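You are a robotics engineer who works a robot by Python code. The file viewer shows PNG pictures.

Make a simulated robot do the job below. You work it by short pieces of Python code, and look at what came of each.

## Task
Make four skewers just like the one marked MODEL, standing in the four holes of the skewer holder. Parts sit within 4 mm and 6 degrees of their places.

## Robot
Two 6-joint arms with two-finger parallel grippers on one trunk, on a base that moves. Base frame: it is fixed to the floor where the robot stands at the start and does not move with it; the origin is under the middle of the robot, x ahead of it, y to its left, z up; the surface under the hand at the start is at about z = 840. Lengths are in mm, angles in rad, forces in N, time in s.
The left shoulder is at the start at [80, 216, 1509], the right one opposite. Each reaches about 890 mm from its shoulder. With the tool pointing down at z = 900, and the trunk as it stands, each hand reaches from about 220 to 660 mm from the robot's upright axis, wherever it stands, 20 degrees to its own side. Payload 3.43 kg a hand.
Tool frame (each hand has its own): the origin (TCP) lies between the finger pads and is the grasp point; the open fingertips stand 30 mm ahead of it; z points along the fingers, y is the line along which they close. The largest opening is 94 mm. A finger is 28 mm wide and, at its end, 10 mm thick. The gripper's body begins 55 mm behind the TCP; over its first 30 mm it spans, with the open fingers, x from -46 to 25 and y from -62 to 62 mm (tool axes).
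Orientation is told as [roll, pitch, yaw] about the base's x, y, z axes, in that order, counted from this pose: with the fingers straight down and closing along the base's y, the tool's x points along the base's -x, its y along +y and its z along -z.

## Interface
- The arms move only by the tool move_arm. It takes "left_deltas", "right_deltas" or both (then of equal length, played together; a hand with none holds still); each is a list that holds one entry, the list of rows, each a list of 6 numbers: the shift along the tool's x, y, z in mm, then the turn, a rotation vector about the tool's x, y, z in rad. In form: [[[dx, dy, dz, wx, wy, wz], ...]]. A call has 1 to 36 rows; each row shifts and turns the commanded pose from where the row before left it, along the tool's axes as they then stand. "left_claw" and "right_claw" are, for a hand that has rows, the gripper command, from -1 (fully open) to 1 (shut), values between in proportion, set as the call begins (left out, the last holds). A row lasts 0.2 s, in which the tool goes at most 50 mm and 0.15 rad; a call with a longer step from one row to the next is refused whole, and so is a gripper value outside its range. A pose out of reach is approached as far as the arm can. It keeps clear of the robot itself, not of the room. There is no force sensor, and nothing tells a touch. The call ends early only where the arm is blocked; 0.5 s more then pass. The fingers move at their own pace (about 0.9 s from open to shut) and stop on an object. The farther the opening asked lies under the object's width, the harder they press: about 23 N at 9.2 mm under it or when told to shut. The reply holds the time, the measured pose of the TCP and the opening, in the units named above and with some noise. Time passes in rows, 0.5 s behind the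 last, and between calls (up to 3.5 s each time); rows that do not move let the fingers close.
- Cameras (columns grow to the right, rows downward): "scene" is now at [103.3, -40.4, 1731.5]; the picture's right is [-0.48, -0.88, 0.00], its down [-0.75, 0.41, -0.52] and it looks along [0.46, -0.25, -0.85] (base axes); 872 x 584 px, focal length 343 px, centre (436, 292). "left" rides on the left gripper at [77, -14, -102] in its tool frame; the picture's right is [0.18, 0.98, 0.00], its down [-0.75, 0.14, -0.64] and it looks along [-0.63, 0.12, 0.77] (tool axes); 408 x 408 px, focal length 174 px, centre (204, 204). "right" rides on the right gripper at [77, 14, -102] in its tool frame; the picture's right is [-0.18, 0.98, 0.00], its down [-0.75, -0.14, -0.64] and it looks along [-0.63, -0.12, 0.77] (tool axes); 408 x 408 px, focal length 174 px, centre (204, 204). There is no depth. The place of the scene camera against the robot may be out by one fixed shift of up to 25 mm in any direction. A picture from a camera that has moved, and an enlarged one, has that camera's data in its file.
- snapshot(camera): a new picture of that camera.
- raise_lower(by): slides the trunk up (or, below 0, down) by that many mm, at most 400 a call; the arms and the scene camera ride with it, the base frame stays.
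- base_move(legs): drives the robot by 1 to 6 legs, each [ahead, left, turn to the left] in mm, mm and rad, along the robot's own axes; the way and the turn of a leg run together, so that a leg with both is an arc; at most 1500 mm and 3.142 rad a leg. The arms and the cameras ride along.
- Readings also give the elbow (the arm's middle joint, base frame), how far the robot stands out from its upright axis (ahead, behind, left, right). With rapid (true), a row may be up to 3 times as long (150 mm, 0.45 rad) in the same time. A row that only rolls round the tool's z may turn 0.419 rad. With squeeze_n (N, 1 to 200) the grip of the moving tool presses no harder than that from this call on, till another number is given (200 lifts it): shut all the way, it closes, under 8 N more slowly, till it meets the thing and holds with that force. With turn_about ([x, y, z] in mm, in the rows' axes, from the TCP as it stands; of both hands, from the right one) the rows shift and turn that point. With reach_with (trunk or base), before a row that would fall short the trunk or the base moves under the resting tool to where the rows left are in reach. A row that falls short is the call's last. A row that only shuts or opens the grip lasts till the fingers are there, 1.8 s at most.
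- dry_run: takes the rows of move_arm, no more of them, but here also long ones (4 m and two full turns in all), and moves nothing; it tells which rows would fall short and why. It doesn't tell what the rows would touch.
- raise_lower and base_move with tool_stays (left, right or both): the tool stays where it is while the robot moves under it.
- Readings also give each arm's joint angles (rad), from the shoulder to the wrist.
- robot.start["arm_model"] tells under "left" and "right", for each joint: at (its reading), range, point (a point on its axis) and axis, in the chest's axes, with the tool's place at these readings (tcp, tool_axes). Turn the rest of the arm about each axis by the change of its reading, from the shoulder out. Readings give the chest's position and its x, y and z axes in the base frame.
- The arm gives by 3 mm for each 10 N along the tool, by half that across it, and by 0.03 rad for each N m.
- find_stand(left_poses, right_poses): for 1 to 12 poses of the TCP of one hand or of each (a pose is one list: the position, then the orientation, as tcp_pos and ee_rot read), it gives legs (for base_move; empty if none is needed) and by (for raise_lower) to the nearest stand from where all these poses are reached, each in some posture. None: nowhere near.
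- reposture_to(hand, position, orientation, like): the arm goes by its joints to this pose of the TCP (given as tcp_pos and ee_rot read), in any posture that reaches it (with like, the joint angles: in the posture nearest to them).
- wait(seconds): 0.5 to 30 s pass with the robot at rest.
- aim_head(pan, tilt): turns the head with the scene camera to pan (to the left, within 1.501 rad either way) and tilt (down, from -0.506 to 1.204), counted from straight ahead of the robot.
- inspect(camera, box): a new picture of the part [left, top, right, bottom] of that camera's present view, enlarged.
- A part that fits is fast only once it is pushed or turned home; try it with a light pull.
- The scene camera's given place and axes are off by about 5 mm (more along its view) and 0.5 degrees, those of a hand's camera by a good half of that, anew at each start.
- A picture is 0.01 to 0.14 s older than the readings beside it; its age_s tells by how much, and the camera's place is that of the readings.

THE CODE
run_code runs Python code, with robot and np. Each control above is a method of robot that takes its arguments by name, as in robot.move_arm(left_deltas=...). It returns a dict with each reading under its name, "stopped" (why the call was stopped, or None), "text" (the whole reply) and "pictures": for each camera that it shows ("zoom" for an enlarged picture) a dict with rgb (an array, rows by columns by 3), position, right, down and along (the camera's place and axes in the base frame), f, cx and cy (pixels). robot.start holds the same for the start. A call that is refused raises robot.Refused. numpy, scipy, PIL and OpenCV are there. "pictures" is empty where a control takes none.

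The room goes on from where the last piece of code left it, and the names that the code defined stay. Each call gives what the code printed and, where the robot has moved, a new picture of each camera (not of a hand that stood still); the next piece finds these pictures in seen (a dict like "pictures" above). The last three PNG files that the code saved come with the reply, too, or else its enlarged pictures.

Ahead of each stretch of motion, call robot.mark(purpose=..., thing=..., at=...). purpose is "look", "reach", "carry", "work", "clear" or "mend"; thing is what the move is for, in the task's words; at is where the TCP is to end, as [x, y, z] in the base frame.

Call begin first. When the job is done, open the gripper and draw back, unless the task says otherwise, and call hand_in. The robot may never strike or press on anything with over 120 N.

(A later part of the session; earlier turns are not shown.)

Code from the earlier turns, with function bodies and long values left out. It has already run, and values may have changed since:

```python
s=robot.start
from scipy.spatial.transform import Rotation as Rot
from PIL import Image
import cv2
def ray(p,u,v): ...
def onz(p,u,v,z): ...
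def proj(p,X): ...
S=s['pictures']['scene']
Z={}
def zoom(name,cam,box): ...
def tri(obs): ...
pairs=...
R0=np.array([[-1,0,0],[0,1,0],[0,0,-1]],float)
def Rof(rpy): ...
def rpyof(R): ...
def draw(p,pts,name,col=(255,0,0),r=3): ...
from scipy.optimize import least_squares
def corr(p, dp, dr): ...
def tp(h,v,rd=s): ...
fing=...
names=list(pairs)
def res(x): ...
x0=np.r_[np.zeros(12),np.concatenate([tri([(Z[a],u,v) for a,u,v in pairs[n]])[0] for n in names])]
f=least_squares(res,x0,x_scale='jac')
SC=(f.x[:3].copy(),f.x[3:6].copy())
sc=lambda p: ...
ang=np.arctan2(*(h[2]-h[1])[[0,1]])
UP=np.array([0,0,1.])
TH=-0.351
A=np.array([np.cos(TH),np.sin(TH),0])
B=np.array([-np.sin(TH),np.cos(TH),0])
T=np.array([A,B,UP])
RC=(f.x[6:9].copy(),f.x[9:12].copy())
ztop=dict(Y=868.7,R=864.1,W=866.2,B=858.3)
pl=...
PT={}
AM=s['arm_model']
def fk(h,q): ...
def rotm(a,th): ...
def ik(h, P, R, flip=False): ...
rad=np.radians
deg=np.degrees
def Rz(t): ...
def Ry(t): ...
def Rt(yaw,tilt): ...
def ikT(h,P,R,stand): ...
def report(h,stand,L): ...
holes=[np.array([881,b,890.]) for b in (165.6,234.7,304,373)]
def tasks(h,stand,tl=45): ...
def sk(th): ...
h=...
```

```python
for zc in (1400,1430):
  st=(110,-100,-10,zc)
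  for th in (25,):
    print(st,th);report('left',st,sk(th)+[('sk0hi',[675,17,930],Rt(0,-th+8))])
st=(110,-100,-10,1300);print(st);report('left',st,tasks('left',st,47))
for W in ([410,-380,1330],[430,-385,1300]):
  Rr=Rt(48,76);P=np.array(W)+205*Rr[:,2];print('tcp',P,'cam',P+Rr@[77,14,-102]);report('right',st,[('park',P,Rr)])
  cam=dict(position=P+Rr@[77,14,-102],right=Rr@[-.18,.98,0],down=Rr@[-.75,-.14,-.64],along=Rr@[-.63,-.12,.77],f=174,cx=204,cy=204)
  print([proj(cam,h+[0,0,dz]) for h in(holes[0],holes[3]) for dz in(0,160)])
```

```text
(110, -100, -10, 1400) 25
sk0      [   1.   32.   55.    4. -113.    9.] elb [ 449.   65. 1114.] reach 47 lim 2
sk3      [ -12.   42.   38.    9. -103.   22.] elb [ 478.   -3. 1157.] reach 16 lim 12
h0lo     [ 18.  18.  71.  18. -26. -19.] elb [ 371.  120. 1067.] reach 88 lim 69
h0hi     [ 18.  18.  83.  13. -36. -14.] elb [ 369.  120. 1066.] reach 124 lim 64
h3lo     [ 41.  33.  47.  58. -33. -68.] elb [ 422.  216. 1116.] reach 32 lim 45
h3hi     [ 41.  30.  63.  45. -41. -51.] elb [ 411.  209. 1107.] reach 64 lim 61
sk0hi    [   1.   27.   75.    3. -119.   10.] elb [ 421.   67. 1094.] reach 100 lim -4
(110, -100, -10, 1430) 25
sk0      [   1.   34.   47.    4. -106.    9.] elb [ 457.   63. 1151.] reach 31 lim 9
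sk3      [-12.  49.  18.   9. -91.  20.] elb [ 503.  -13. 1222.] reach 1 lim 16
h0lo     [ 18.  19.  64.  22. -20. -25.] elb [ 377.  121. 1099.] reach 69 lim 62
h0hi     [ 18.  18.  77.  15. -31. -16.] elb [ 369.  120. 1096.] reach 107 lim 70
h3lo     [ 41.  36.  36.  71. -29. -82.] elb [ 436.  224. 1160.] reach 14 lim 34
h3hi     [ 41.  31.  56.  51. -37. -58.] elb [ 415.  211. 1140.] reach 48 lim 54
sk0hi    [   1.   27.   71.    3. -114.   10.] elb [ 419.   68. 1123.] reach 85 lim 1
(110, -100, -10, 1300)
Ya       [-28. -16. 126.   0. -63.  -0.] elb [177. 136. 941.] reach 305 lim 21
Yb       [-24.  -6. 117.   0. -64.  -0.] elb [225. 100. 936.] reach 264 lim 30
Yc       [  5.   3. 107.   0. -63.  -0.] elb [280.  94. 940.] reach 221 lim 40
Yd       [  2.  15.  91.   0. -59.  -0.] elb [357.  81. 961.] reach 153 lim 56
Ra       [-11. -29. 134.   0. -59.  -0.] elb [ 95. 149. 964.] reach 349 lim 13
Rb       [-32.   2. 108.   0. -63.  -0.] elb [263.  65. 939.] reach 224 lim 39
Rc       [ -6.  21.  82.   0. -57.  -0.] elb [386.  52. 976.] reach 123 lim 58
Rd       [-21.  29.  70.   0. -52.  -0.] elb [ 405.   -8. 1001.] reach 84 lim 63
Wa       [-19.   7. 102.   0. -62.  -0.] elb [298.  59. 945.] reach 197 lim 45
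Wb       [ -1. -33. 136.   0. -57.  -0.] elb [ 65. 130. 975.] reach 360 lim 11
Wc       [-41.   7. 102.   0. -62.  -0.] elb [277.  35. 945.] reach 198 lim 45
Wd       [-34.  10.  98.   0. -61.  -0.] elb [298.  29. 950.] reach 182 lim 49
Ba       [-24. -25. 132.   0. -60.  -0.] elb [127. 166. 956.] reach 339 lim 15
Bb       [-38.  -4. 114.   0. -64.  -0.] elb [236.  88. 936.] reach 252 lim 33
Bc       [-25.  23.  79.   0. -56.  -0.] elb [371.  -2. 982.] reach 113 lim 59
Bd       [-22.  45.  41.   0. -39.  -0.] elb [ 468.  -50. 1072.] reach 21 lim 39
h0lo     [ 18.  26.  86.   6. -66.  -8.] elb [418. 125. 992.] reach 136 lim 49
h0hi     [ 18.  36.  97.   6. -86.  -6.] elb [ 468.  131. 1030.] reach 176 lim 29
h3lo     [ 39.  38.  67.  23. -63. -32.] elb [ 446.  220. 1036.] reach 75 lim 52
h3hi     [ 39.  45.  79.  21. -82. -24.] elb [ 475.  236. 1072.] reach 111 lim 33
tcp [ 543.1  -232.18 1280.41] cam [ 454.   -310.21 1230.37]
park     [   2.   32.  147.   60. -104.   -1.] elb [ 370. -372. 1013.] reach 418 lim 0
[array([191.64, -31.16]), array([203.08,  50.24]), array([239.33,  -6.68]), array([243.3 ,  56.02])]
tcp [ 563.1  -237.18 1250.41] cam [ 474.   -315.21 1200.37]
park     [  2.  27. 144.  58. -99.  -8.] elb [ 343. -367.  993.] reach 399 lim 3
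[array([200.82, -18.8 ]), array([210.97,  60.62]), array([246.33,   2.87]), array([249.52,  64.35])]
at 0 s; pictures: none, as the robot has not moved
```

```python
def camT(P,R,h):
    sg=1 if h=='right' else -1
    return dict(position=P+R@[77,14*sg,-102],right=R@[-.1846*sg,.9828,0],down=R@[-.7537,-.1422*sg,-.6417],along=R@[-.6308,-.1178*sg,.767],f=174,cx=204,cy=204)
st=(110,-100,-10,1300)
for W in ([450,-385,1300],[470,-385,1330],[470,-385,1290],[500,-380,1330]):
 for yaw,tl in((45,62),(55,62),(55,66)):
  Rr=Rt(yaw,tl);P=np.array(W)+205*Rr[:,2];cam=camT(P,Rr,'right');print(W,yaw,tl,'tcp',P.round(),'cam',cam['position'].round(),[proj(cam,h+[0,0,dz]).round() for h in(holes[0],holes[3]) for dz in(0,160)]);report('right',st,[('park',P,Rr)])
```

```text
[450, -385, 1300] 45 62 tcp [ 578. -257. 1204.] cam [ 479. -336. 1184.] [array([228.,  69.]), array([234., 122.]), array([264.,  81.]), array([267., 124.])]
park     [   1.   28.  140.   52. -111.  -11.] elb [ 349. -365.  997.] reach 379 lim 4
[450, -385, 1300] 55 62 tcp [ 554. -237. 1204.] cam [ 470. -332. 1184.] [array([191.,  79.]), array([199., 130.]), array([225.,  92.]), array([230., 132.])]
park     [   1.   28.  140.   61. -113.  -12.] elb [ 349. -365.  997.] reach 379 lim 2
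[450, -385, 1300] 55 66 tcp [ 557. -232. 1217.] cam [ 475. -326. 1188.] [array([187.,  57.]), array([196., 113.]), array([224.,  72.]), array([229., 116.])]
park     [   1.   28.  140.   62. -109.  -12.] elb [ 349. -365.  997.] reach 379 lim 6
[470, -385, 1330] 45 62 tcp [ 598. -257. 1234.] cam [ 499. -336. 1214.] [array([232.,  55.]), array([238., 111.]), array([268.,  70.]), array([271., 115.])]
park     [   0.   35.  136.   52. -112.   -8.] elb [ 383. -369. 1023.] reach 358 lim 3
[470, -385, 1330] 55 62 tcp [ 574. -237. 1234.] cam [ 490. -332. 1214.] [array([194.,  65.]), array([202., 119.]), array([228.,  82.]), array([234., 124.])]
park     [   0.   35.  136.   61. -114.   -9.] elb [ 383. -369. 1023.] reach 358 lim 1
[470, -385, 1330] 55 66 tcp [ 577. -232. 1247.] cam [ 495. -326. 1218.] [array([190.,  41.]), array([199., 101.]), array([227.,  61.]), array([232., 107.])]
park     [   0.   35.  136.   62. -110.   -9.] elb [ 383. -369. 1023.] reach 358 lim 5
[470, -385, 1290] 45 62 tcp [ 598. -257. 1194.] cam [ 499. -336. 1174.] [array([233.,  70.]), array([240., 124.]), array([269.,  81.]), array([272., 125.])]
park     [   0.   27.  136.   50. -108.  -14.] elb [ 347. -362.  996.] reach 359 lim 7
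[470, -385, 1290] 55 62 tcp [ 574. -237. 1194.] cam [ 490. -332. 1174.] [array([196.,  79.]), array([204., 131.]), array([230.,  93.]), array([235., 134.])]
park     [   0.   27.  136.   59. -110.  -16.] elb [ 347. -362.  996.] reach 359 lim 5
[470, -385, 1290] 55 66 tcp [ 577. -232. 1207.] cam [ 495. -326. 1178.] [array([192.,  57.]), array([201., 115.]), array([228.,  73.]), array([233., 118.])]
park     [   0.   27.  136.   60. -106.  -15.] elb [ 347. -362.  996.] reach 359 lim 9
[500, -380, 1330] 45 62 tcp [ 628. -252. 1234.] cam [ 529. -331. 1214.] [array([238.,  48.]), array([245., 107.]), array([274.,  65.]), array([278., 112.])]
park     [  -1.   36.  130.   49. -110.  -11.] elb [ 392. -363. 1030.] reach 330 lim 5
[500, -380, 1330] 55 62 tcp [ 604. -232. 1234.] cam [ 520. -327. 1214.] [array([200.,  60.]), array([208., 116.]), array([234.,  78.]), array([239., 121.])]
park     [  -1.   36.  130.   58. -112.  -13.] elb [ 392. -363. 1030.] reach 330 lim 3
[500, -380, 1330] 55 66 tcp [ 607. -227. 1247.] cam [ 525. -321. 1218.] [array([196.,  35.]), array([205.,  98.]), array([233.,  57.]), array([238., 105.])]
park     [  -1.   36.  130.   59. -108.  -13.] elb [ 392. -363. 1030.] reach 330 lim 7
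at 0 s; pictures: none, as the robot has not moved
```

```python
robot.mark(purpose='look',thing='MODEL skewer',at=s['left_tcp_pos'])
r=robot.aim_head(pan=0.38,tilt=0.88)
print(r['text']);print(r['pictures'].keys())
S1=robot.snapshot(camera='scene')['pictures']['scene']
print({k:v for k,v in S1.items() if k!='rgb'})
u,v=proj(sc(S1),T.T@np.array([535,427,930]));print(u,v)
zoom('m0','scene',[u-66,v-44,u+66,v+44])
```

```text
t: 1.6
left_tcp_pos: [533.2, 32.2, 1068.1]
left_ee_rot: [0.0, 0.002, -0.001]
left_opening: 94.0
left_joint angles: [-0.386, 0.414, 0.0, 1.531, 0.0, -1.946, 0.386]
left_elbow: [246.0, 148.9, 1191.2]
right_tcp_pos: [489.7, -419.0, 1067.8]
right_ee_rot: [0.0, 0.0, 0.0]
right_opening: 94.0
right_joint angles: [0.461, 0.328, 0.0, 1.663, 0.0, -1.991, -0.461]
right_elbow: [216.3, -278.4, 1179.7]
trunk travel left (down, up): [-840.0, 0.0]
robot x, y, heading: [-1.6, 1.4, -0.003]
stands out: [583.0, 332.0, 307.0, 481.0]
chest position: [0.7, -0.3, 1508.7]
chest axes: [[1.0, 0.0, -0.0002], [0.0, 1.0, 0.0001], [0.0002, -0.0001, 1.0]]
head pan, tilt: [0.38, 0.878]
dict_keys([])
{'position': array([ 118.6,   35.2, 1744.2]), 'right': array([ 0.37, -0.93, -0.  ]), 'down': array([-0.71, -0.29, -0.64]), 'along': array([ 0.59,  0.24, -0.77]), 'f': 342.7, 'cx': 436.0, 'cy': 292.0, 'age_s': 0.041}
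444.246262776183 315.3154730781805
m0 (584, 872, 3) 2264.1 383.2 140.1
at 2 s; pictures: scene, 019_zoom.png
```

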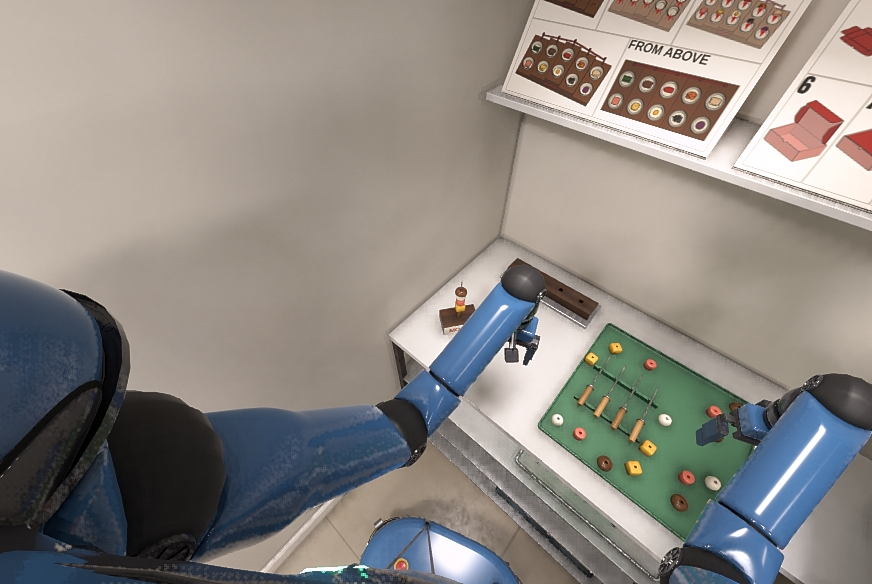

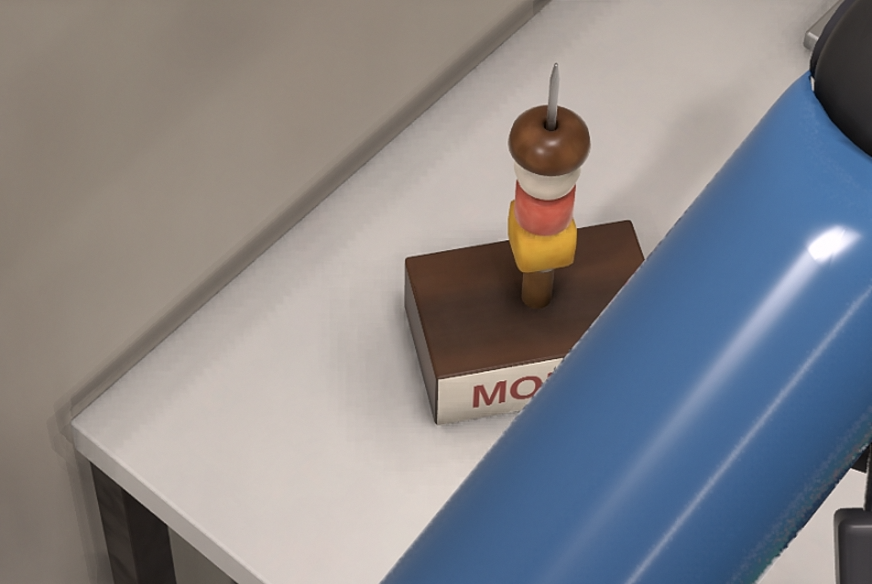

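```python
p=sc(Z['m0'])
c=onz(p,437,423,840);print('block corner',T@c)
def zat(p,u,v,xy):
    o,d=ray(p,u,v);t=((np.array(xy[:2])-o[:2])@d[:2])/(d[:2]@d[:2]);return (o+t*d)
zt=zat(p,438,377,c)[2];print('block top',zt)
cs=[onz(p,u,v,zt) for u,v in[(438,377),(405,258),(630,221)]];print([T@x for x in cs]);ctr=(cs[0]+cs[2])/2;print('ctr',T@ctr,proj(p,ctr))
for n,(u,v) in dict(tip=(556,64),browntop=(551,125)).items(): print(n,zat(p,u,v,ctr))
draw(p,[[ctr[0],ctr[1],z] for z in np.arange(880,1050,10)],'m.png',r=2)
im=Image.open('m.png').crop((450,40,650,330)).resize((600,870),Image.LANCZOS);im.save('m.png')
zoom('u0','scene',[560,320,690,407]);zoom('u1','scene',[535,380,665,467]);zoom('u2','scene',[610,435,740,522]);zoom('u3','scene',[640,370,770,457]);zoom('u4','scene',[495,250,625,337])
Image.fromarray(Z['u2']['rgb']).save('a.png');Image.fromarray(Z['u0']['rgb']).save('b.png')
```

```text
block corner [529.13 420.46 840.  ]
block top 878.3808513666141
[array([529.04, 420.57, 878.38]), array([568.68, 475.34, 878.38]), array([655.57, 410.37, 878.38])]
ctr [592.3  415.47 878.38] [536.54 296.93]
tip [ 699.    186.63 1040.88]
browntop [ 699.02  186.56 1002.24]
u0 (584, 872, 3) 2299.0 -831.8 -187.6
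u1 (584, 872, 3) 2299.0 -664.1 -590.1
u2 (584, 872, 3) 2299.0 -1167.1 -959.0
u3 (584, 872, 3) 2299.0 -1368.4 -523.0
u4 (584, 872, 3) 2299.0 -395.8 281.9
at 2 s; pictures: m.png, a.png, b.png
```

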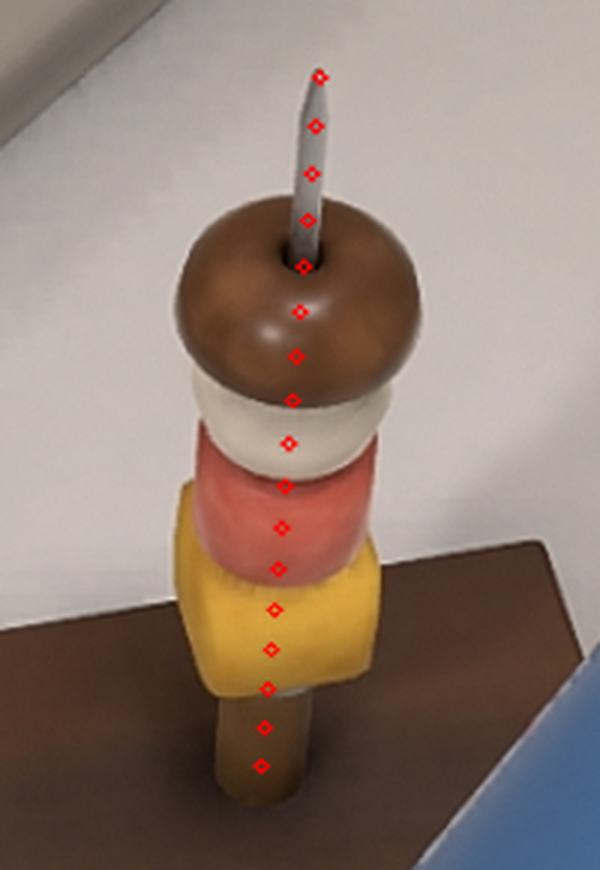

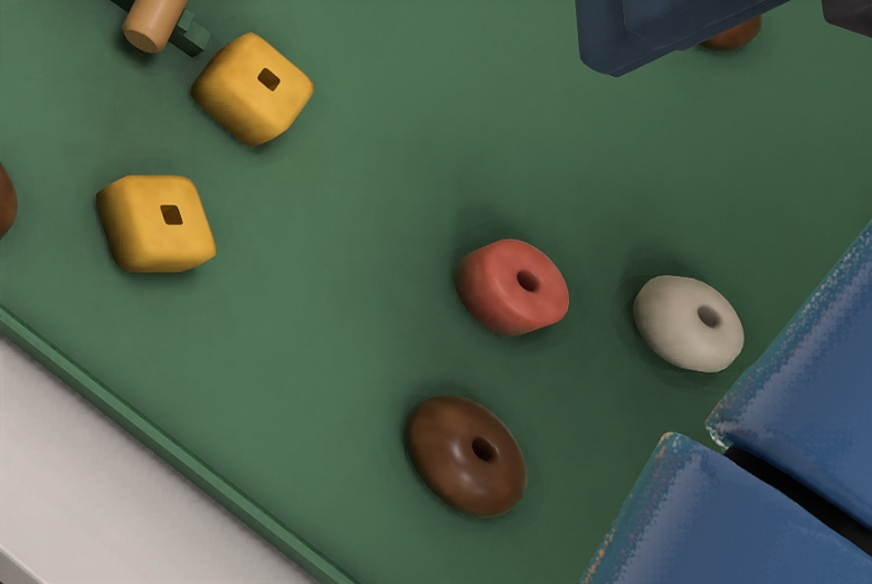

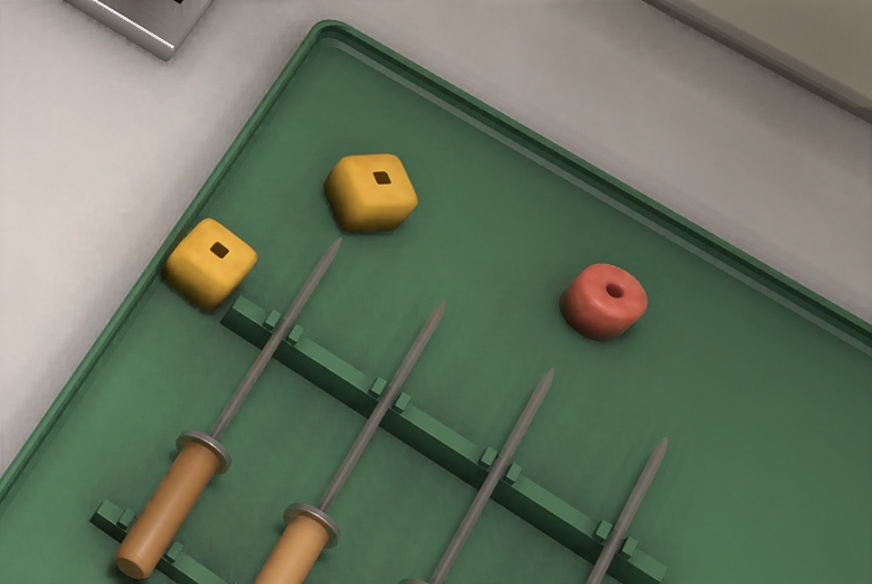

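```python
def slerp(Ra,Rb,t): return Ra@Rot.from_rotvec(Rot.from_matrix(Ra.T@Rb).as_rotvec()*t).as_matrix()
def lerp(a,b,t): return (a[0]+(b[0]-a[0])*t,slerp(a[1],b[1],t))
def rang(Ra,Rb): return np.linalg.norm(Rot.from_matrix(Ra.T@Rb).as_rotvec())
def plan(start,wps,acc=14.,wmax=0.135):
    # wps: (P,R,speed mm/row on the leg to it, blend radius at it)
    nodes=[start]+[(np.array(w[0],float),w[1]) for w in wps];n=len(wps)
    ln=[max(np.linalg.norm(nodes[i+1][0]-nodes[i][0]),rang(nodes[i][1],nodes[i+1][1])*45/wmax,1e-6) for i in range(n)]
    br=[0]+[min(wps[i][3],ln[i]*(.5 if i>0 else .9),ln[i+1]*(.5 if i<n-2 else .9)) for i in range(n-1)]+[0]
    smp=[start];vs=[wps[0][2]]
    for i in range(n):
        t0=br[i]/ln[i];t1=1-br[i+1]/ln[i];k=max(2,int(ln[i]*(t1-t0)/2))
        if t1>t0+1e-9:
            for t in np.linspace(t0,t1,k+1)[1:]: smp.append(lerp(nodes[i],nodes[i+1],t));vs.append(wps[i][2])
        if br[i+1]>0:
            a=lerp(nodes[i],nodes[i+1],t1);b=nodes[i+1];c=lerp(nodes[i+1],nodes[i+2],br[i+1]/ln[i+1]);k=max(4,int(br[i+1]))
            for t in np.linspace(0,1,k+1)[1:]: smp.append(lerp(lerp(a,b,t),lerp(b,c,t),t));vs.append(wps[i][2]*(1-t)+wps[i+1][2]*t)
    ds=np.array([max(np.linalg.norm(smp[i+1][0]-smp[i][0]),rang(smp[i][1],smp[i+1][1])*45/wmax,1e-6) for i in range(len(smp)-1)])
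    v=np.array(vs,float);v[0]=v[-1]=0
    for i in range(len(ds)): v[i+1]=min(v[i+1],np.sqrt(v[i]**2+2*acc*ds[i]))
    for i in range(len(ds)-1,-1,-1): v[i]=min(v[i],np.sqrt(v[i+1]**2+2*acc*ds[i]))
    tt=np.r_[0,np.cumsum(2*ds/np.maximum(v[1:]+v[:-1],1e-3))];N=max(1,int(np.ceil(tt[-1])));out=[]
    for t in np.linspace(0,tt[-1],N+1)[1:]:
        i=min(np.searchsorted(tt,t,side='right')-1,len(ds)-1);out.append(lerp(smp[i],smp[i+1],(t-tt[i])/(tt[i+1]-tt[i])))
    return out
def rows_of(start,poses):
    rows=[];P,R=start
    for Pn,Rn in poses:
        rows.append([float(x) for x in np.r_[R.T@(Pn-P),Rot.from_matrix(R.T@Rn).as_rotvec()]]);P,R=Pn,Rn
    return rows
def pose(h,rd): return np.array(rd[h+'_tcp_pos'],float),Rof(rd[h+'_ee_rot'])
LAST=r;CMD={h:pose(h,r) for h in('left','right')}
def jcheck(h,poses,rd=None,verbose=False):
    rd=rd or LAST;C=np.array(rd['chest axes']).T;o=np.array(rd['chest position']);rg=np.array(AM[h]['range']);Q=[];ms=[];ls=[]
    for P,R in poses:
        q,E,mg=ik(h,C.T@(P-o),C.T@R);lim=np.minimum(q-rg[:,0],rg[:,1]-q);lim[2]=9;Q.append(q);ms.append(mg);ls.append(deg(lim.min()))
        if verbose: print((T@P).round(),np.round(deg(q[[0,1,3,4,5,6]])),'elb',(T@(C@E+o)).round(),round(mg),round(ls[-1]))
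    dq=deg(np.abs(np.diff(np.array(Q),axis=0)).max()) if len(Q)>1 else 0
    print(f'  {len(poses)} rows, min reach margin {min(ms):.0f}, min joint margin {min(ls):.1f}, max joint step {dq:.0f}')
    return min(ms),min(ls)
Rr=Rt(50,64);Pt=np.array([470,-385,1335.])+205*Rr[:,2]
Q=Rz(rad(10));Ppark=Q@(Pt-[110,-100,1300])+np.array(r['chest position']);Rpark=Q@Rr;print(Ppark,rpyof(Rpark))
pp=plan(CMD['right'],[(Ppark,Rpark,45,0)]);jcheck('right',pp,verbose=True)
print(robot.dry_run(right_deltas=[rows_of(CMD['right'],pp)])['text'])
```

```text
[ 496.85  -58.89 1453.83] [ 0.   -1.12  1.05]
[ 602. -221. 1073.] [  26.   18.   97.    1. -115.  -27.] elb [ 299. -191. 1177.] 175 0
[ 598. -207. 1088.] [  26.   18.  101.    3. -116.  -27.] elb [ 294. -189. 1175.] 192 -1
[ 590. -185. 1114.] [  24.   17.  107.    8. -119.  -27.] elb [ 289. -186. 1172.] 218 -4
[ 580. -156. 1146.] [  23.   16.  114.   14. -122.  -26.] elb [ 286. -182. 1171.] 248 -7
[ 570. -127. 1179.] [  21.   16.  119.   20. -124.  -24.] elb [ 286. -178. 1171.] 276 -9
[ 560.  -98. 1212.] [  20.   17.  124.   26. -125.  -22.] elb [ 290. -174. 1173.] 300 -10
[ 550.  -69. 1244.] [  18.   18.  129.   33. -126.  -19.] elb [ 298. -169. 1176.] 320 -11
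[ 540.  -40. 1277.] [  16.   20.  132.   39. -125.  -15.] elb [ 308. -163. 1181.] 337 -10
[ 530.  -11. 1310.] [  13.   22.  134.   44. -124.  -12.] elb [ 320. -155. 1187.] 349 -9
[ 520.   18. 1343.] [  11.   25.  136.   49. -122.  -10.] elb [ 333. -145. 1196.] 358 -7
[ 511.   46. 1376.] [   8.   28.  137.   52. -120.   -8.] elb [ 347. -133. 1205.] 363 -5
[ 501.   75. 1408.] [   5.   31.  137.   55. -117.   -7.] elb [ 360. -118. 1217.] 364 -2
[ 493.   98. 1434.] [   3.   33.  137.   56. -114.   -8.] elb [ 369. -105. 1227.] 361 1
[ 488.  111. 1449.] [   1.   35.  136.   57. -112.   -8.] elb [ 374.  -97. 1233.] 359 3
[ 487.  116. 1454.] [   0.   35.  136.   57. -112.   -8.] elb [ 376.  -94. 1235.] 358 3
  15 rows, min reach margin 175, min joint margin -10.8, max joint step 7
right hand would fall short: row 2, 3, 4, 5, 6 (row 2: joint 5 at its end (1 is at the shoulder); short by 12.0 mm and 0.035 rad; another posture of the arm reaches the last pose; with reach_with the robot looks for a place from which the rows are in reach)
at 2 s; pictures: scene
```

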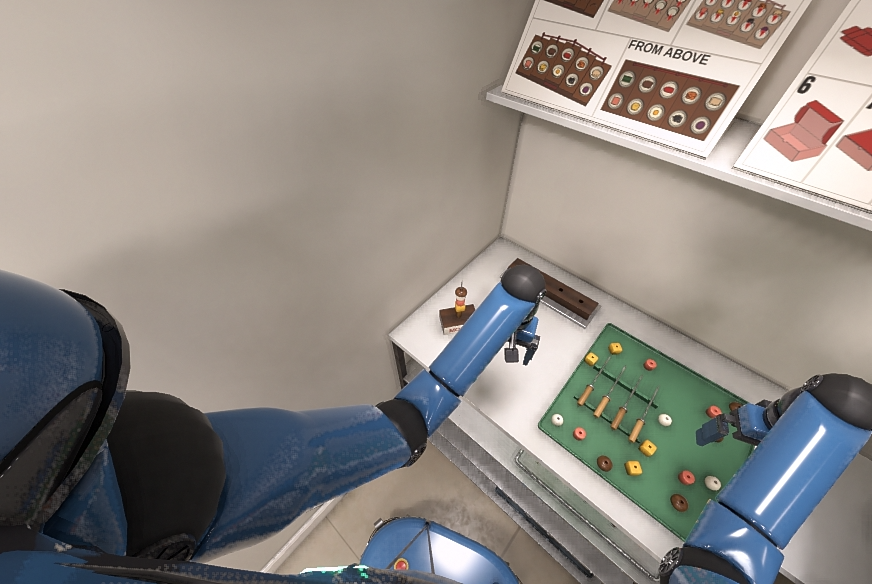

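```python
def jway(h,a,b,rd=None,n=8,v=45):
    rd=rd or LAST;C=np.array(rd['chest axes']).T;o=np.array(rd['chest position'])
    qa=ik(h,C.T@(a[0]-o),C.T@a[1])[0];qb=ik(h,C.T@(b[0]-o),C.T@b[1])[0];out=[]
    for t in np.linspace(0,1,n+1)[1:-1]:
        P,R,_=fk(h,qa+(qb-qa)*t);U,_,Vt=np.linalg.svd(R);out.append((C@P+o,C@U@Vt,v,100))
    return out+[(b[0],b[1],v,0)]
pp=plan(CMD['right'],jway('right',CMD['right'],(Ppark,Rpark)));jcheck('right',pp,verbose=True)
print(robot.dry_run(right_deltas=[rows_of(CMD['right'],pp)])['text'])
for u,v in [(420,518),(375,522),(480,548),(515,580)]: print(onz(sc(S1),u,v,250),onz(sc(S1),u,v,350))
zoom('b1','scene',[340,440,560,584])
```

```text
[ 607. -220. 1072.] [  26.   19.   96.    1. -114.  -26.] elb [ 302. -191. 1178.] 172 1
[ 614. -206. 1086.] [  25.   19.   97.    3. -114.  -26.] elb [ 305. -189. 1180.] 179 1
[ 627. -183. 1108.] [  24.   20.  100.    6. -114.  -24.] elb [ 311. -185. 1182.] 189 1
[ 638. -152. 1139.] [  22.   22.  103.   11. -114.  -23.] elb [ 318. -179. 1186.] 202 1
[ 646. -121. 1170.] [  20.   23.  106.   15. -114.  -22.] elb [ 326. -173. 1190.] 215 1
[ 648.  -90. 1202.] [  18.   24.  109.   20. -113.  -20.] elb [ 333. -167. 1194.] 229 2
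[ 646.  -59. 1235.] [  16.   26.  112.   24. -113.  -19.] elb [ 339. -160. 1198.] 243 2
[ 639.  -29. 1267.] [  14.   27.  116.   28. -113.  -17.] elb [ 345. -153. 1202.] 257 2
[ 627.   -0. 1300.] [  12.   28.  119.   33. -113.  -16.] elb [ 351. -145. 1207.] 272 2
[ 610.   27. 1331.] [  10.   29.  122.   37. -113.  -14.] elb [ 357. -137. 1212.] 287 2
[ 589.   52. 1362.] [   8.   31.  125.   42. -112.  -13.] elb [ 362. -128. 1216.] 303 3
[ 563.   74. 1391.] [   6.   32.  128.   46. -112.  -12.] elb [ 366. -119. 1222.] 319 3
[ 534.   93. 1419.] [   4.   33.  132.   51. -112.  -10.] elb [ 371. -109. 1227.] 335 3
[ 508.  106. 1438.] [   2.   34.  134.   55. -112.   -9.] elb [ 373. -101. 1231.] 348 3
[ 492.  113. 1450.] [   1.   35.  136.   57. -112.   -8.] elb [ 375.  -96. 1234.] 355 3
[ 487.  116. 1454.] [   0.   35.  136.   57. -112.   -8.] elb [ 376.  -94. 1235.] 358 3
  16 rows, min reach margin 172, min joint margin 0.9, max joint step 5
every row is in reach
[231.8  140.78 250.  ] [223.78 133.04 350.  ]
[160.71 286.68 250.  ] [157.5  269.09 350.  ]
[228.59 -86.95 250.  ] [220.79 -79.3  350.  ]
[ 190.02 -219.37  250.  ] [ 184.83 -202.78  350.  ]
b1 (584, 872, 3) 1358.5 380.5 -573.4
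at 2 s; pictures: scene, 029_zoom.png
```

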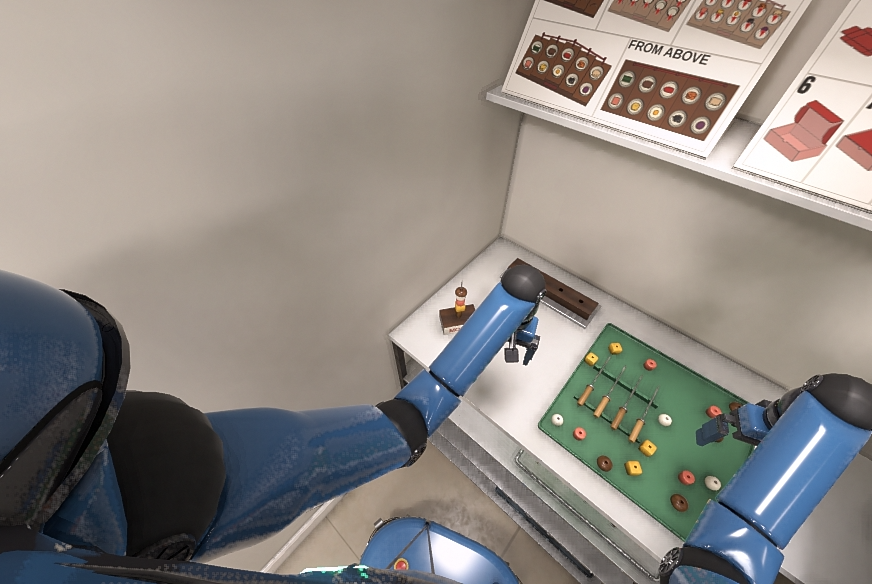

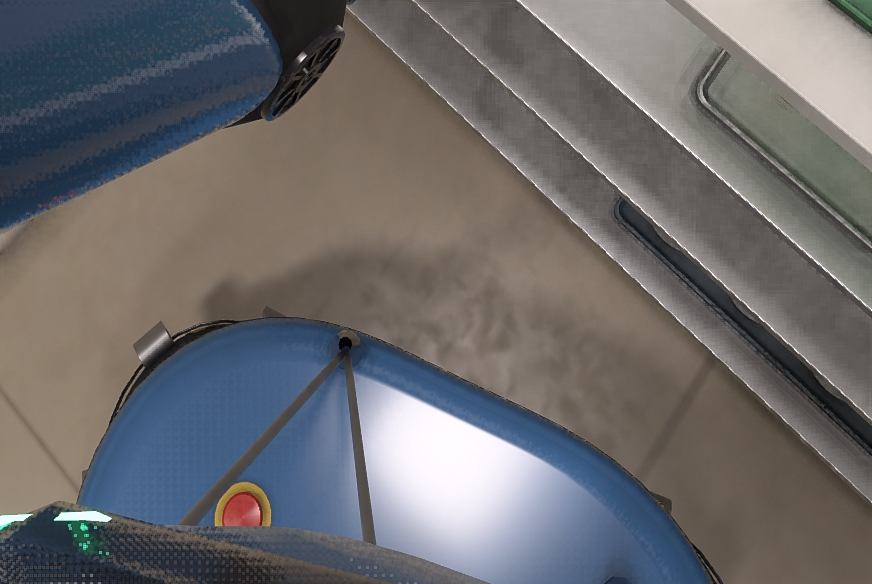

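```python
LOG=[]
def mv(h,poses,claw=None,extra=0,**kw):
    global LAST
    rows=rows_of(CMD[h],poses)+[[0.]*6]*extra
    assert len(rows)<=36,len(rows)
    a={h+'_deltas':[rows]};a.update(kw)
    if claw is not None: a[h+'_claw']=float(claw)
    r=robot.move_arm(**a);LAST=r
    if poses: CMD[h]=poses[-1]
    P,R=pose(h,r);eP=P-CMD[h][0];eR=Rot.from_matrix(R@CMD[h][1].T).as_rotvec()
    print(f"t={r['t']} stopped={r['stopped']} tcpT={(T@P).round(1)} err={(T@eP).round(1)} rot err(mrad)={(T@eR*1e3).round(0)} open={r[h+'_opening']} chest={r['chest position']}")
    if r['stopped']: print(r['text'])
    return r
robot.mark(purpose='clear',thing='right hand out of the way, facing the skewer holder',at=Ppark.tolist())
r=mv('right',pp)
print(r['text'],r['pictures'].keys())
```

```text
t=5.2 stopped=None tcpT=[ 486.6  114.5 1455.1] err=[-0.2 -1.   1.3] rot err(mrad)=[-2. -1.  0.] open=94.0 chest=[0.8, -0.1, 1508.7]
t: 5.2
left_tcp_pos: [533.6, 32.2, 1067.8]
left_ee_rot: [0.0, 0.002, -0.001]
left_opening: 94.0
left_joint angles: [-0.386, 0.415, 0.0, 1.529, 0.0, -1.944, 0.386]
left_elbow: [246.0, 148.9, 1191.2]
right_tcp_pos: [496.3, -59.8, 1455.1]
right_ee_rot: [-0.003, -1.115, 1.05]
right_opening: 94.0
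right_joint angles: [0.01, 0.627, 0.0, 2.374, 1.004, -1.953, -0.134]
right_elbow: [321.1, -217.9, 1235.8]
right joints allow a turn about the tool's z of: [3.142, -2.793]
trunk travel left (down, up): [-840.0, 0.0]
robot x, y, heading: [-1.6, 1.4, -0.003]
stands out: [584.0, 332.0, 307.0, 305.0]
chest position: [0.8, -0.1, 1508.7]
chest axes: [[1.0, 0.0, -0.0003], [0.0, 1.0, 0.0], [0.0003, 0.0, 1.0]]
head pan, tilt: [0.38, 0.878] dict_keys([])
at 5 s; pictures: scene, right
```

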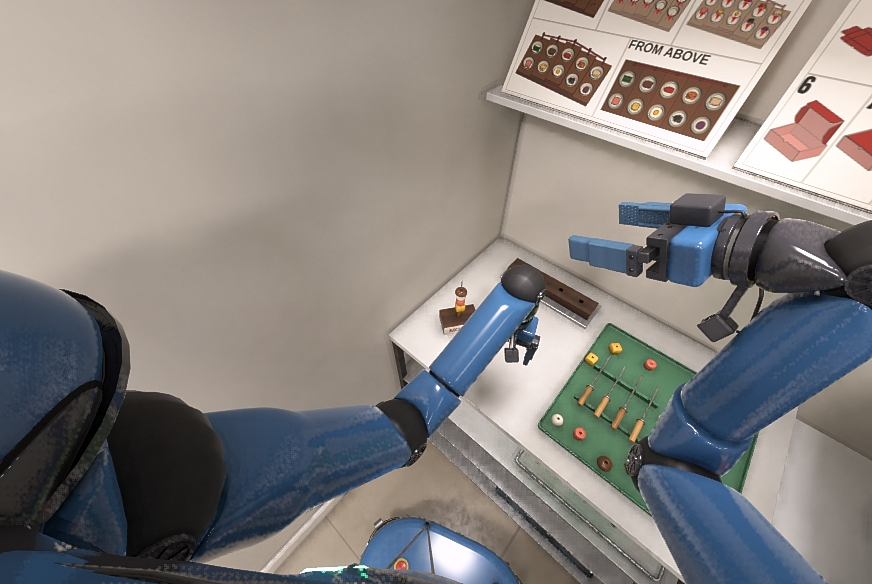

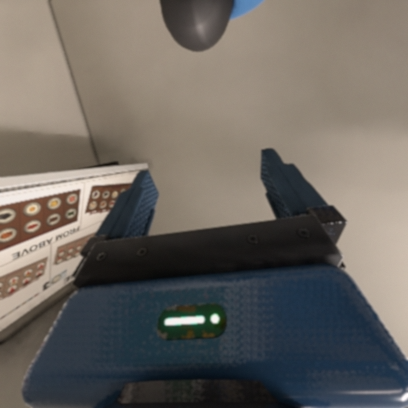

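```python
RD1=LAST
p=zoom('g0','scene',[555,180,800,345])
P,R=pose('right',RD1)
pts=[P+R@np.array([x,y,z]) for x in(-14,14) for y in(-57,-47,47,57) for z in (30,)]+[P+R@np.array([x,y,-55]) for x in(-46,25) for y in(-62,62)]+[P+R@np.array([77,14,-102]),P]
draw(sc(p),pts,'a.png')
print([proj(sc(p),X).round() for X in pts])
zoom('g1','scene',[560,190,700,284])
Image.fromarray(Z['g1']['rgb']).save('b.png')
```

```text
g0 (584, 872, 3) 1213.1 -418.8 396.4
[array([237.,  67.]), array([222.,  77.]), array([ 63., 181.]), array([ 44., 193.]), array([238., 136.]), array([224., 147.]), array([ 70., 253.]), array([ 52., 266.]), array([513., -25.]), array([290., 134.]), array([494., 185.]), array([290., 357.]), array([535., 466.]), array([228., 173.])]
g1 (584, 872, 3) 2129.3 -769.3 633.7
at 5 s; pictures: a.png, b.png
```

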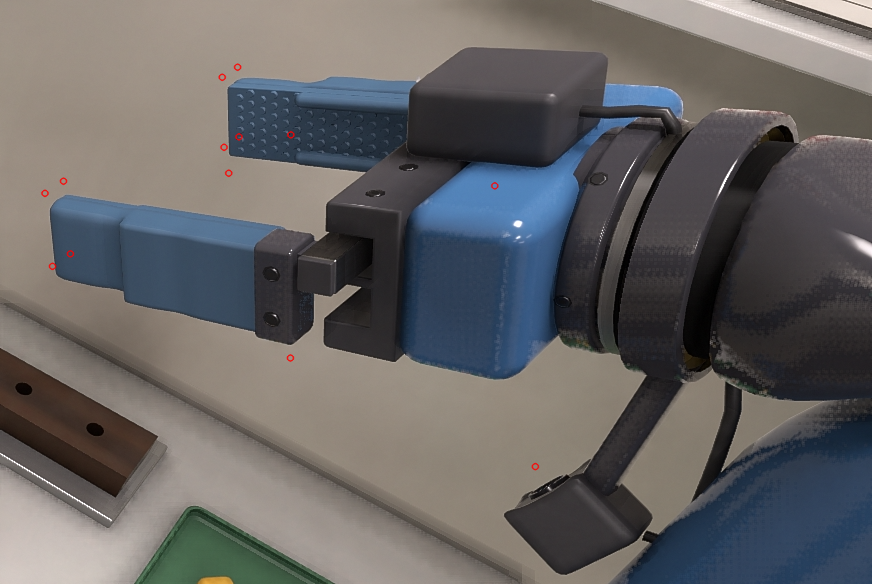

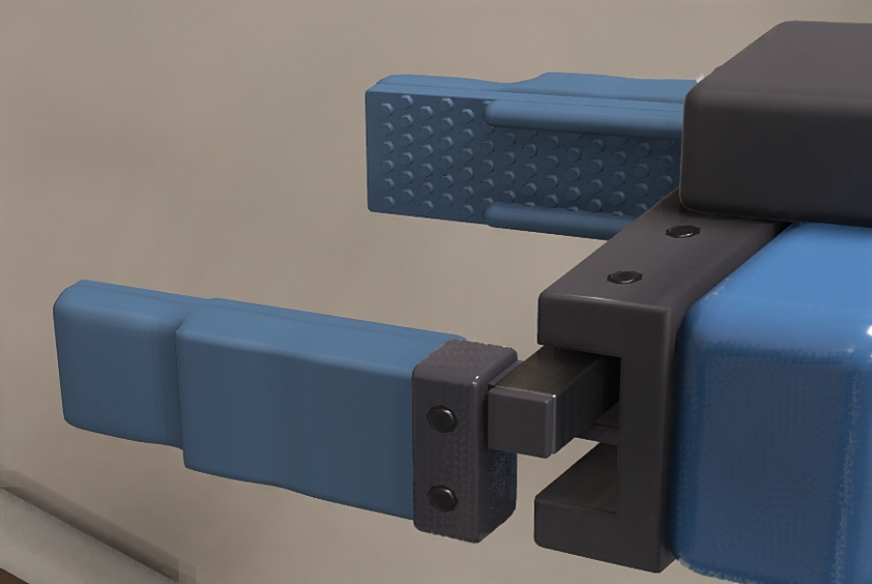

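```python
th=TH-rad(10);d=T.T@np.array([106,-100,0.])
V=np.array([[np.sin(th),-(1-np.cos(th))],[1-np.cos(th),np.sin(th)]])/th
leg=np.linalg.solve(V,d[:2]);print(leg,th)
end=d+Rz(th)@np.array([533,32,1068.])
robot.mark(purpose='reach',thing='skewers on the tray',at=[float(end[0]),float(end[1]),975.])
r=robot.base_move(legs=[[float(leg[0]),float(leg[1]),float(th)]]);LAST=r
print(r['text'],d)
```

```text
[  97.9  -110.22] -0.525532925199433
t: 7.2
left_tcp_pos: [546.1, -366.4, 1068.8]
left_ee_rot: [-0.002, -0.001, -0.521]
left_opening: 94.0
left_joint angles: [-0.384, 0.415, 0.0, 1.529, 0.0, -1.944, 0.386]
left_elbow: [352.9, -126.2, 1191.6]
right_tcp_pos: [469.4, -424.3, 1455.3]
right_ee_rot: [-0.007, -1.114, 0.533]
right_opening: 94.0
right_joint angles: [0.009, 0.625, 0.0, 2.374, 1.002, -1.951, -0.134]
right_elbow: [235.5, -481.1, 1237.3]
trunk travel left (down, up): [-840.0, 0.0]
robot x, y, heading: [68.5, -134.2, -0.521]
stands out: [582.0, 408.0, 338.0, 337.0]
chest position: [68.5, -126.9, 1508.8]
chest axes: [[0.8674, -0.4976, 0.001], [0.4976, 0.8674, -0.0027], [0.0005, 0.0029, 1.0]]
head pan, tilt: [0.38, 0.878] [  65.15 -130.35    0.  ]
at 7 s; pictures: scene, right, left
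```

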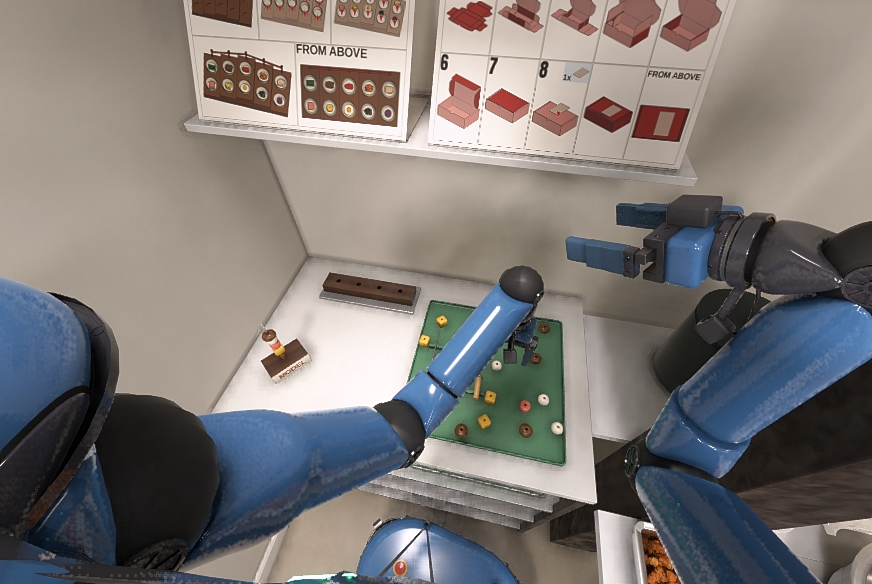

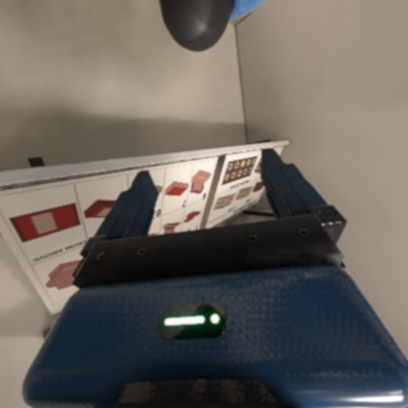

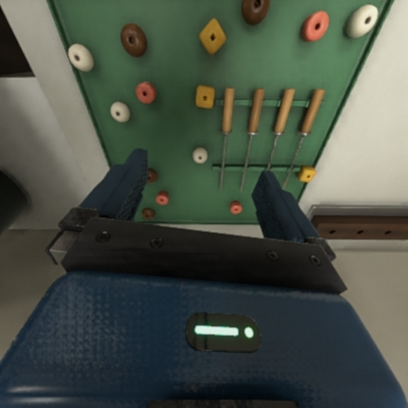

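```python
r=robot.snapshot(camera='scene');S2=r['pictures']['scene'];print(r['text'])
for z in(700,840,950): print(z,[ (T@onz(sc(S2),u,v,z)).round() for u,v in[(597,512),(600,583),(850,525),(597,500)]])
print('pillar',T@onz(sc(S2),551,545,0))
zoom('m1','scene',[225,310,345,390]);zoom('h1','scene',[305,250,435,337]);zoom('side','scene',[500,400,872,584])
```

```text
taken
700 [array([ 429., -467.,  700.]), array([ 287., -462.,  700.]), array([  532., -1082.,   700.]), array([ 457., -469.,  700.])]
840 [array([ 402., -416.,  840.]), array([ 279., -412.,  840.]), array([ 491., -948.,  840.]), array([ 426., -418.,  840.])]
950 [array([ 380., -376.,  950.]), array([ 273., -372.,  950.]), array([ 458., -842.,  950.]), array([ 401., -377.,  950.])]
pillar [ 409.3  -530.09    0.  ]
m1 (584, 872, 3) 2490.6 1533.3 -129.5
h1 (584, 872, 3) 2299.0 878.7 281.9
side (584, 872, 3) 803.4 -150.0 -100.5
at 7 s; pictures: 038_zoom.png, 039_zoom.png, 040_zoom.png
```

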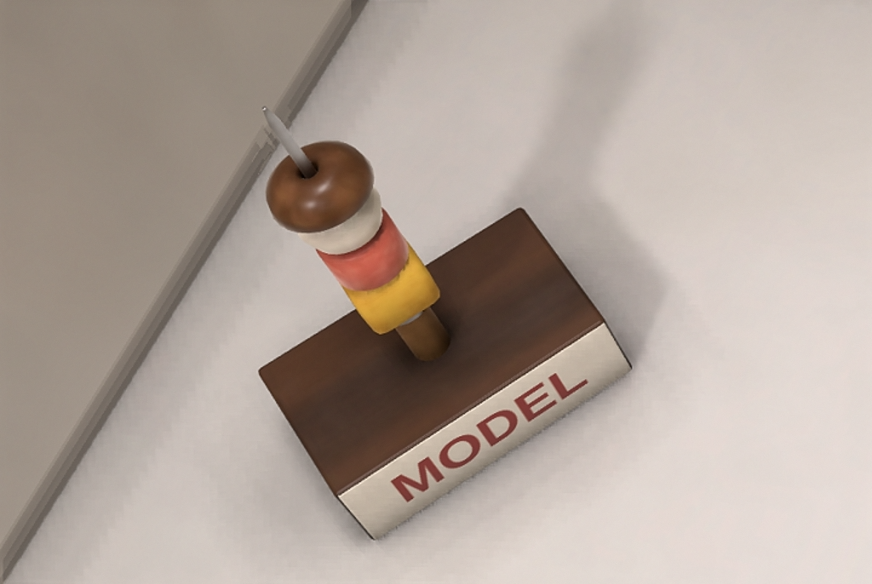

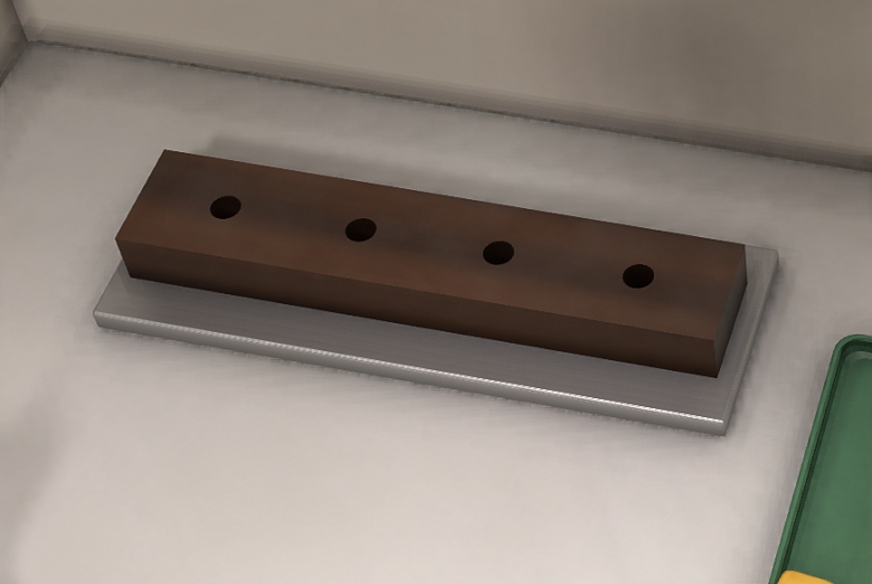

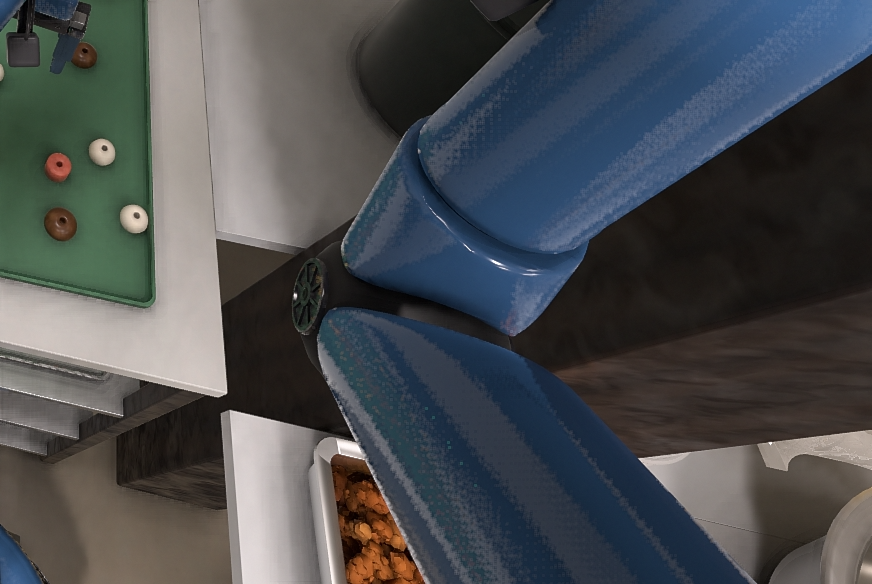

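```python
CAL={'scene':(Rz(th)@SC[0],SC[1].copy()),'left':(np.zeros(3),np.zeros(3)),'right':(np.zeros(3),np.zeros(3))}
def cc(cam,p,cal=None):
    dp,dr=(cal or CAL)[cam]
    if cam!='scene':
        C=np.array([p['right'],p['down'],p['along']],float).T;dp=C@dp
    return corr(p,dp,dr)
SIZE={'scene':(872,584),'left':(408,408),'right':(408,408)}
def snap(cam): return robot.snapshot(camera=cam)['pictures'][cam]
def look(cam,X,full,k=6.):
    u,v=proj(cc(cam,full),X);W,H=SIZE[cam];w,h=W/k,H/k
    if not(0<u<W and 0<v<H): return None
    l=int(np.clip(round(u-w/2),0,W-int(w)));t=int(np.clip(round(v-h/2),0,H-int(h)))
    return robot.inspect(camera=cam,box=[l,t,l+int(w),t+int(h)])['pictures']['zoom']
def darkblob(p,uv,rpx,search):
    g=cv2.GaussianBlur(p['rgb'].astype(np.float32).max(axis=2),(0,0),0.8)
    d=cv2.GaussianBlur(g,(0,0),rpx*.6)/ (cv2.GaussianBlur(g,(0,0),rpx*1.5)+1)
    yy,xx=np.mgrid[:g.shape[0],:g.shape[1]];m=(xx-uv[0])**2+(yy-uv[1])**2<search**2
    y,x=np.unravel_index(np.argmin(np.where(m,d,9)),d.shape)
    rr=np.hypot(xx-x,yy-y);ring=np.median(g[(rr>1.4*rpx)&(rr<1.9*rpx)]);core=np.percentile(g[rr<.6*rpx],70)
    bw=((g<(ring*.55+core*.45))&(rr<2*rpx)).astype(np.uint8);n,lab=cv2.connectedComponents(bw)
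    if lab[y,x]==0: return None
    cnt=max(cv2.findContours((lab==lab[y,x]).astype(np.uint8),cv2.RETR_EXTERNAL,cv2.CHAIN_APPROX_NONE)[0],key=len);M=cv2.moments(cv2.convexHull(cnt))
    if M['m00']<4: return None
    return np.array([M['m10']/M['m00']+.5,M['m01']/M['m00']+.5]),cnt
def montage(items,name,cell=140,cols=8):
    rows=(len(items)+cols-1)//cols;im=np.zeros((rows*cell,cols*cell,3),np.uint8)
    for i,(lab,p,uv,half,marks) in enumerate(items):
        sca=cell/(2*half);M=np.array([[sca,0,cell/2-.5-(uv[0]-.5)*sca],[0,sca,cell/2-.5-(uv[1]-.5)*sca]])
        c=cv2.warpAffine(np.ascontiguousarray(p['rgb']),M,(cell,cell),flags=cv2.INTER_CUBIC)
        for (m,col) in marks:
            q=(np.array(m)-uv)*sca+cell/2-.5;cv2.circle(c,(int(q[0]*16),int(q[1]*16)),20,col,-1,cv2.LINE_AA,4)
        cv2.putText(c,lab,(2,12),0,.42,(255,255,255),1);im[i//cols*cell:(i//cols+1)*cell,i%cols*cell:(i%cols+1)*cell]=c
    Image.fromarray(im).save(name)
PB={n:T.T@P for n,P in PT.items()}
for i,b in enumerate((168,238,308,378)): PB[f'H{i}']=T.T@np.array([892,b,878.])
def survey(cam,names,search=6):
    full=snap(cam);out=[];items=[]
    for n in names:
        p=look(cam,PB[n],full)
        if p is None: continue
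        q=cc(cam,p);uv=proj(q,PB[n]);sca=q['f']/((PB[n]-q['position'])@q['along'])
        b=darkblob(p,uv,(7 if n[0]=='H' else 3.2)*sca,search*sca)
        items.append((n,p,uv,22*sca,[(uv,(0,255,255))]+([(b[0],(255,0,255))] if b else [])))
        if b: out.append((n,cam,p,b[0]))
    return out,items
o1,i1=survey('scene',list(PB));o2,i2=survey('left',list(PB))
montage(i1,'a.png');montage(i2,'b.png')
```

```text
at 7 s; pictures: a.png, b.png
```

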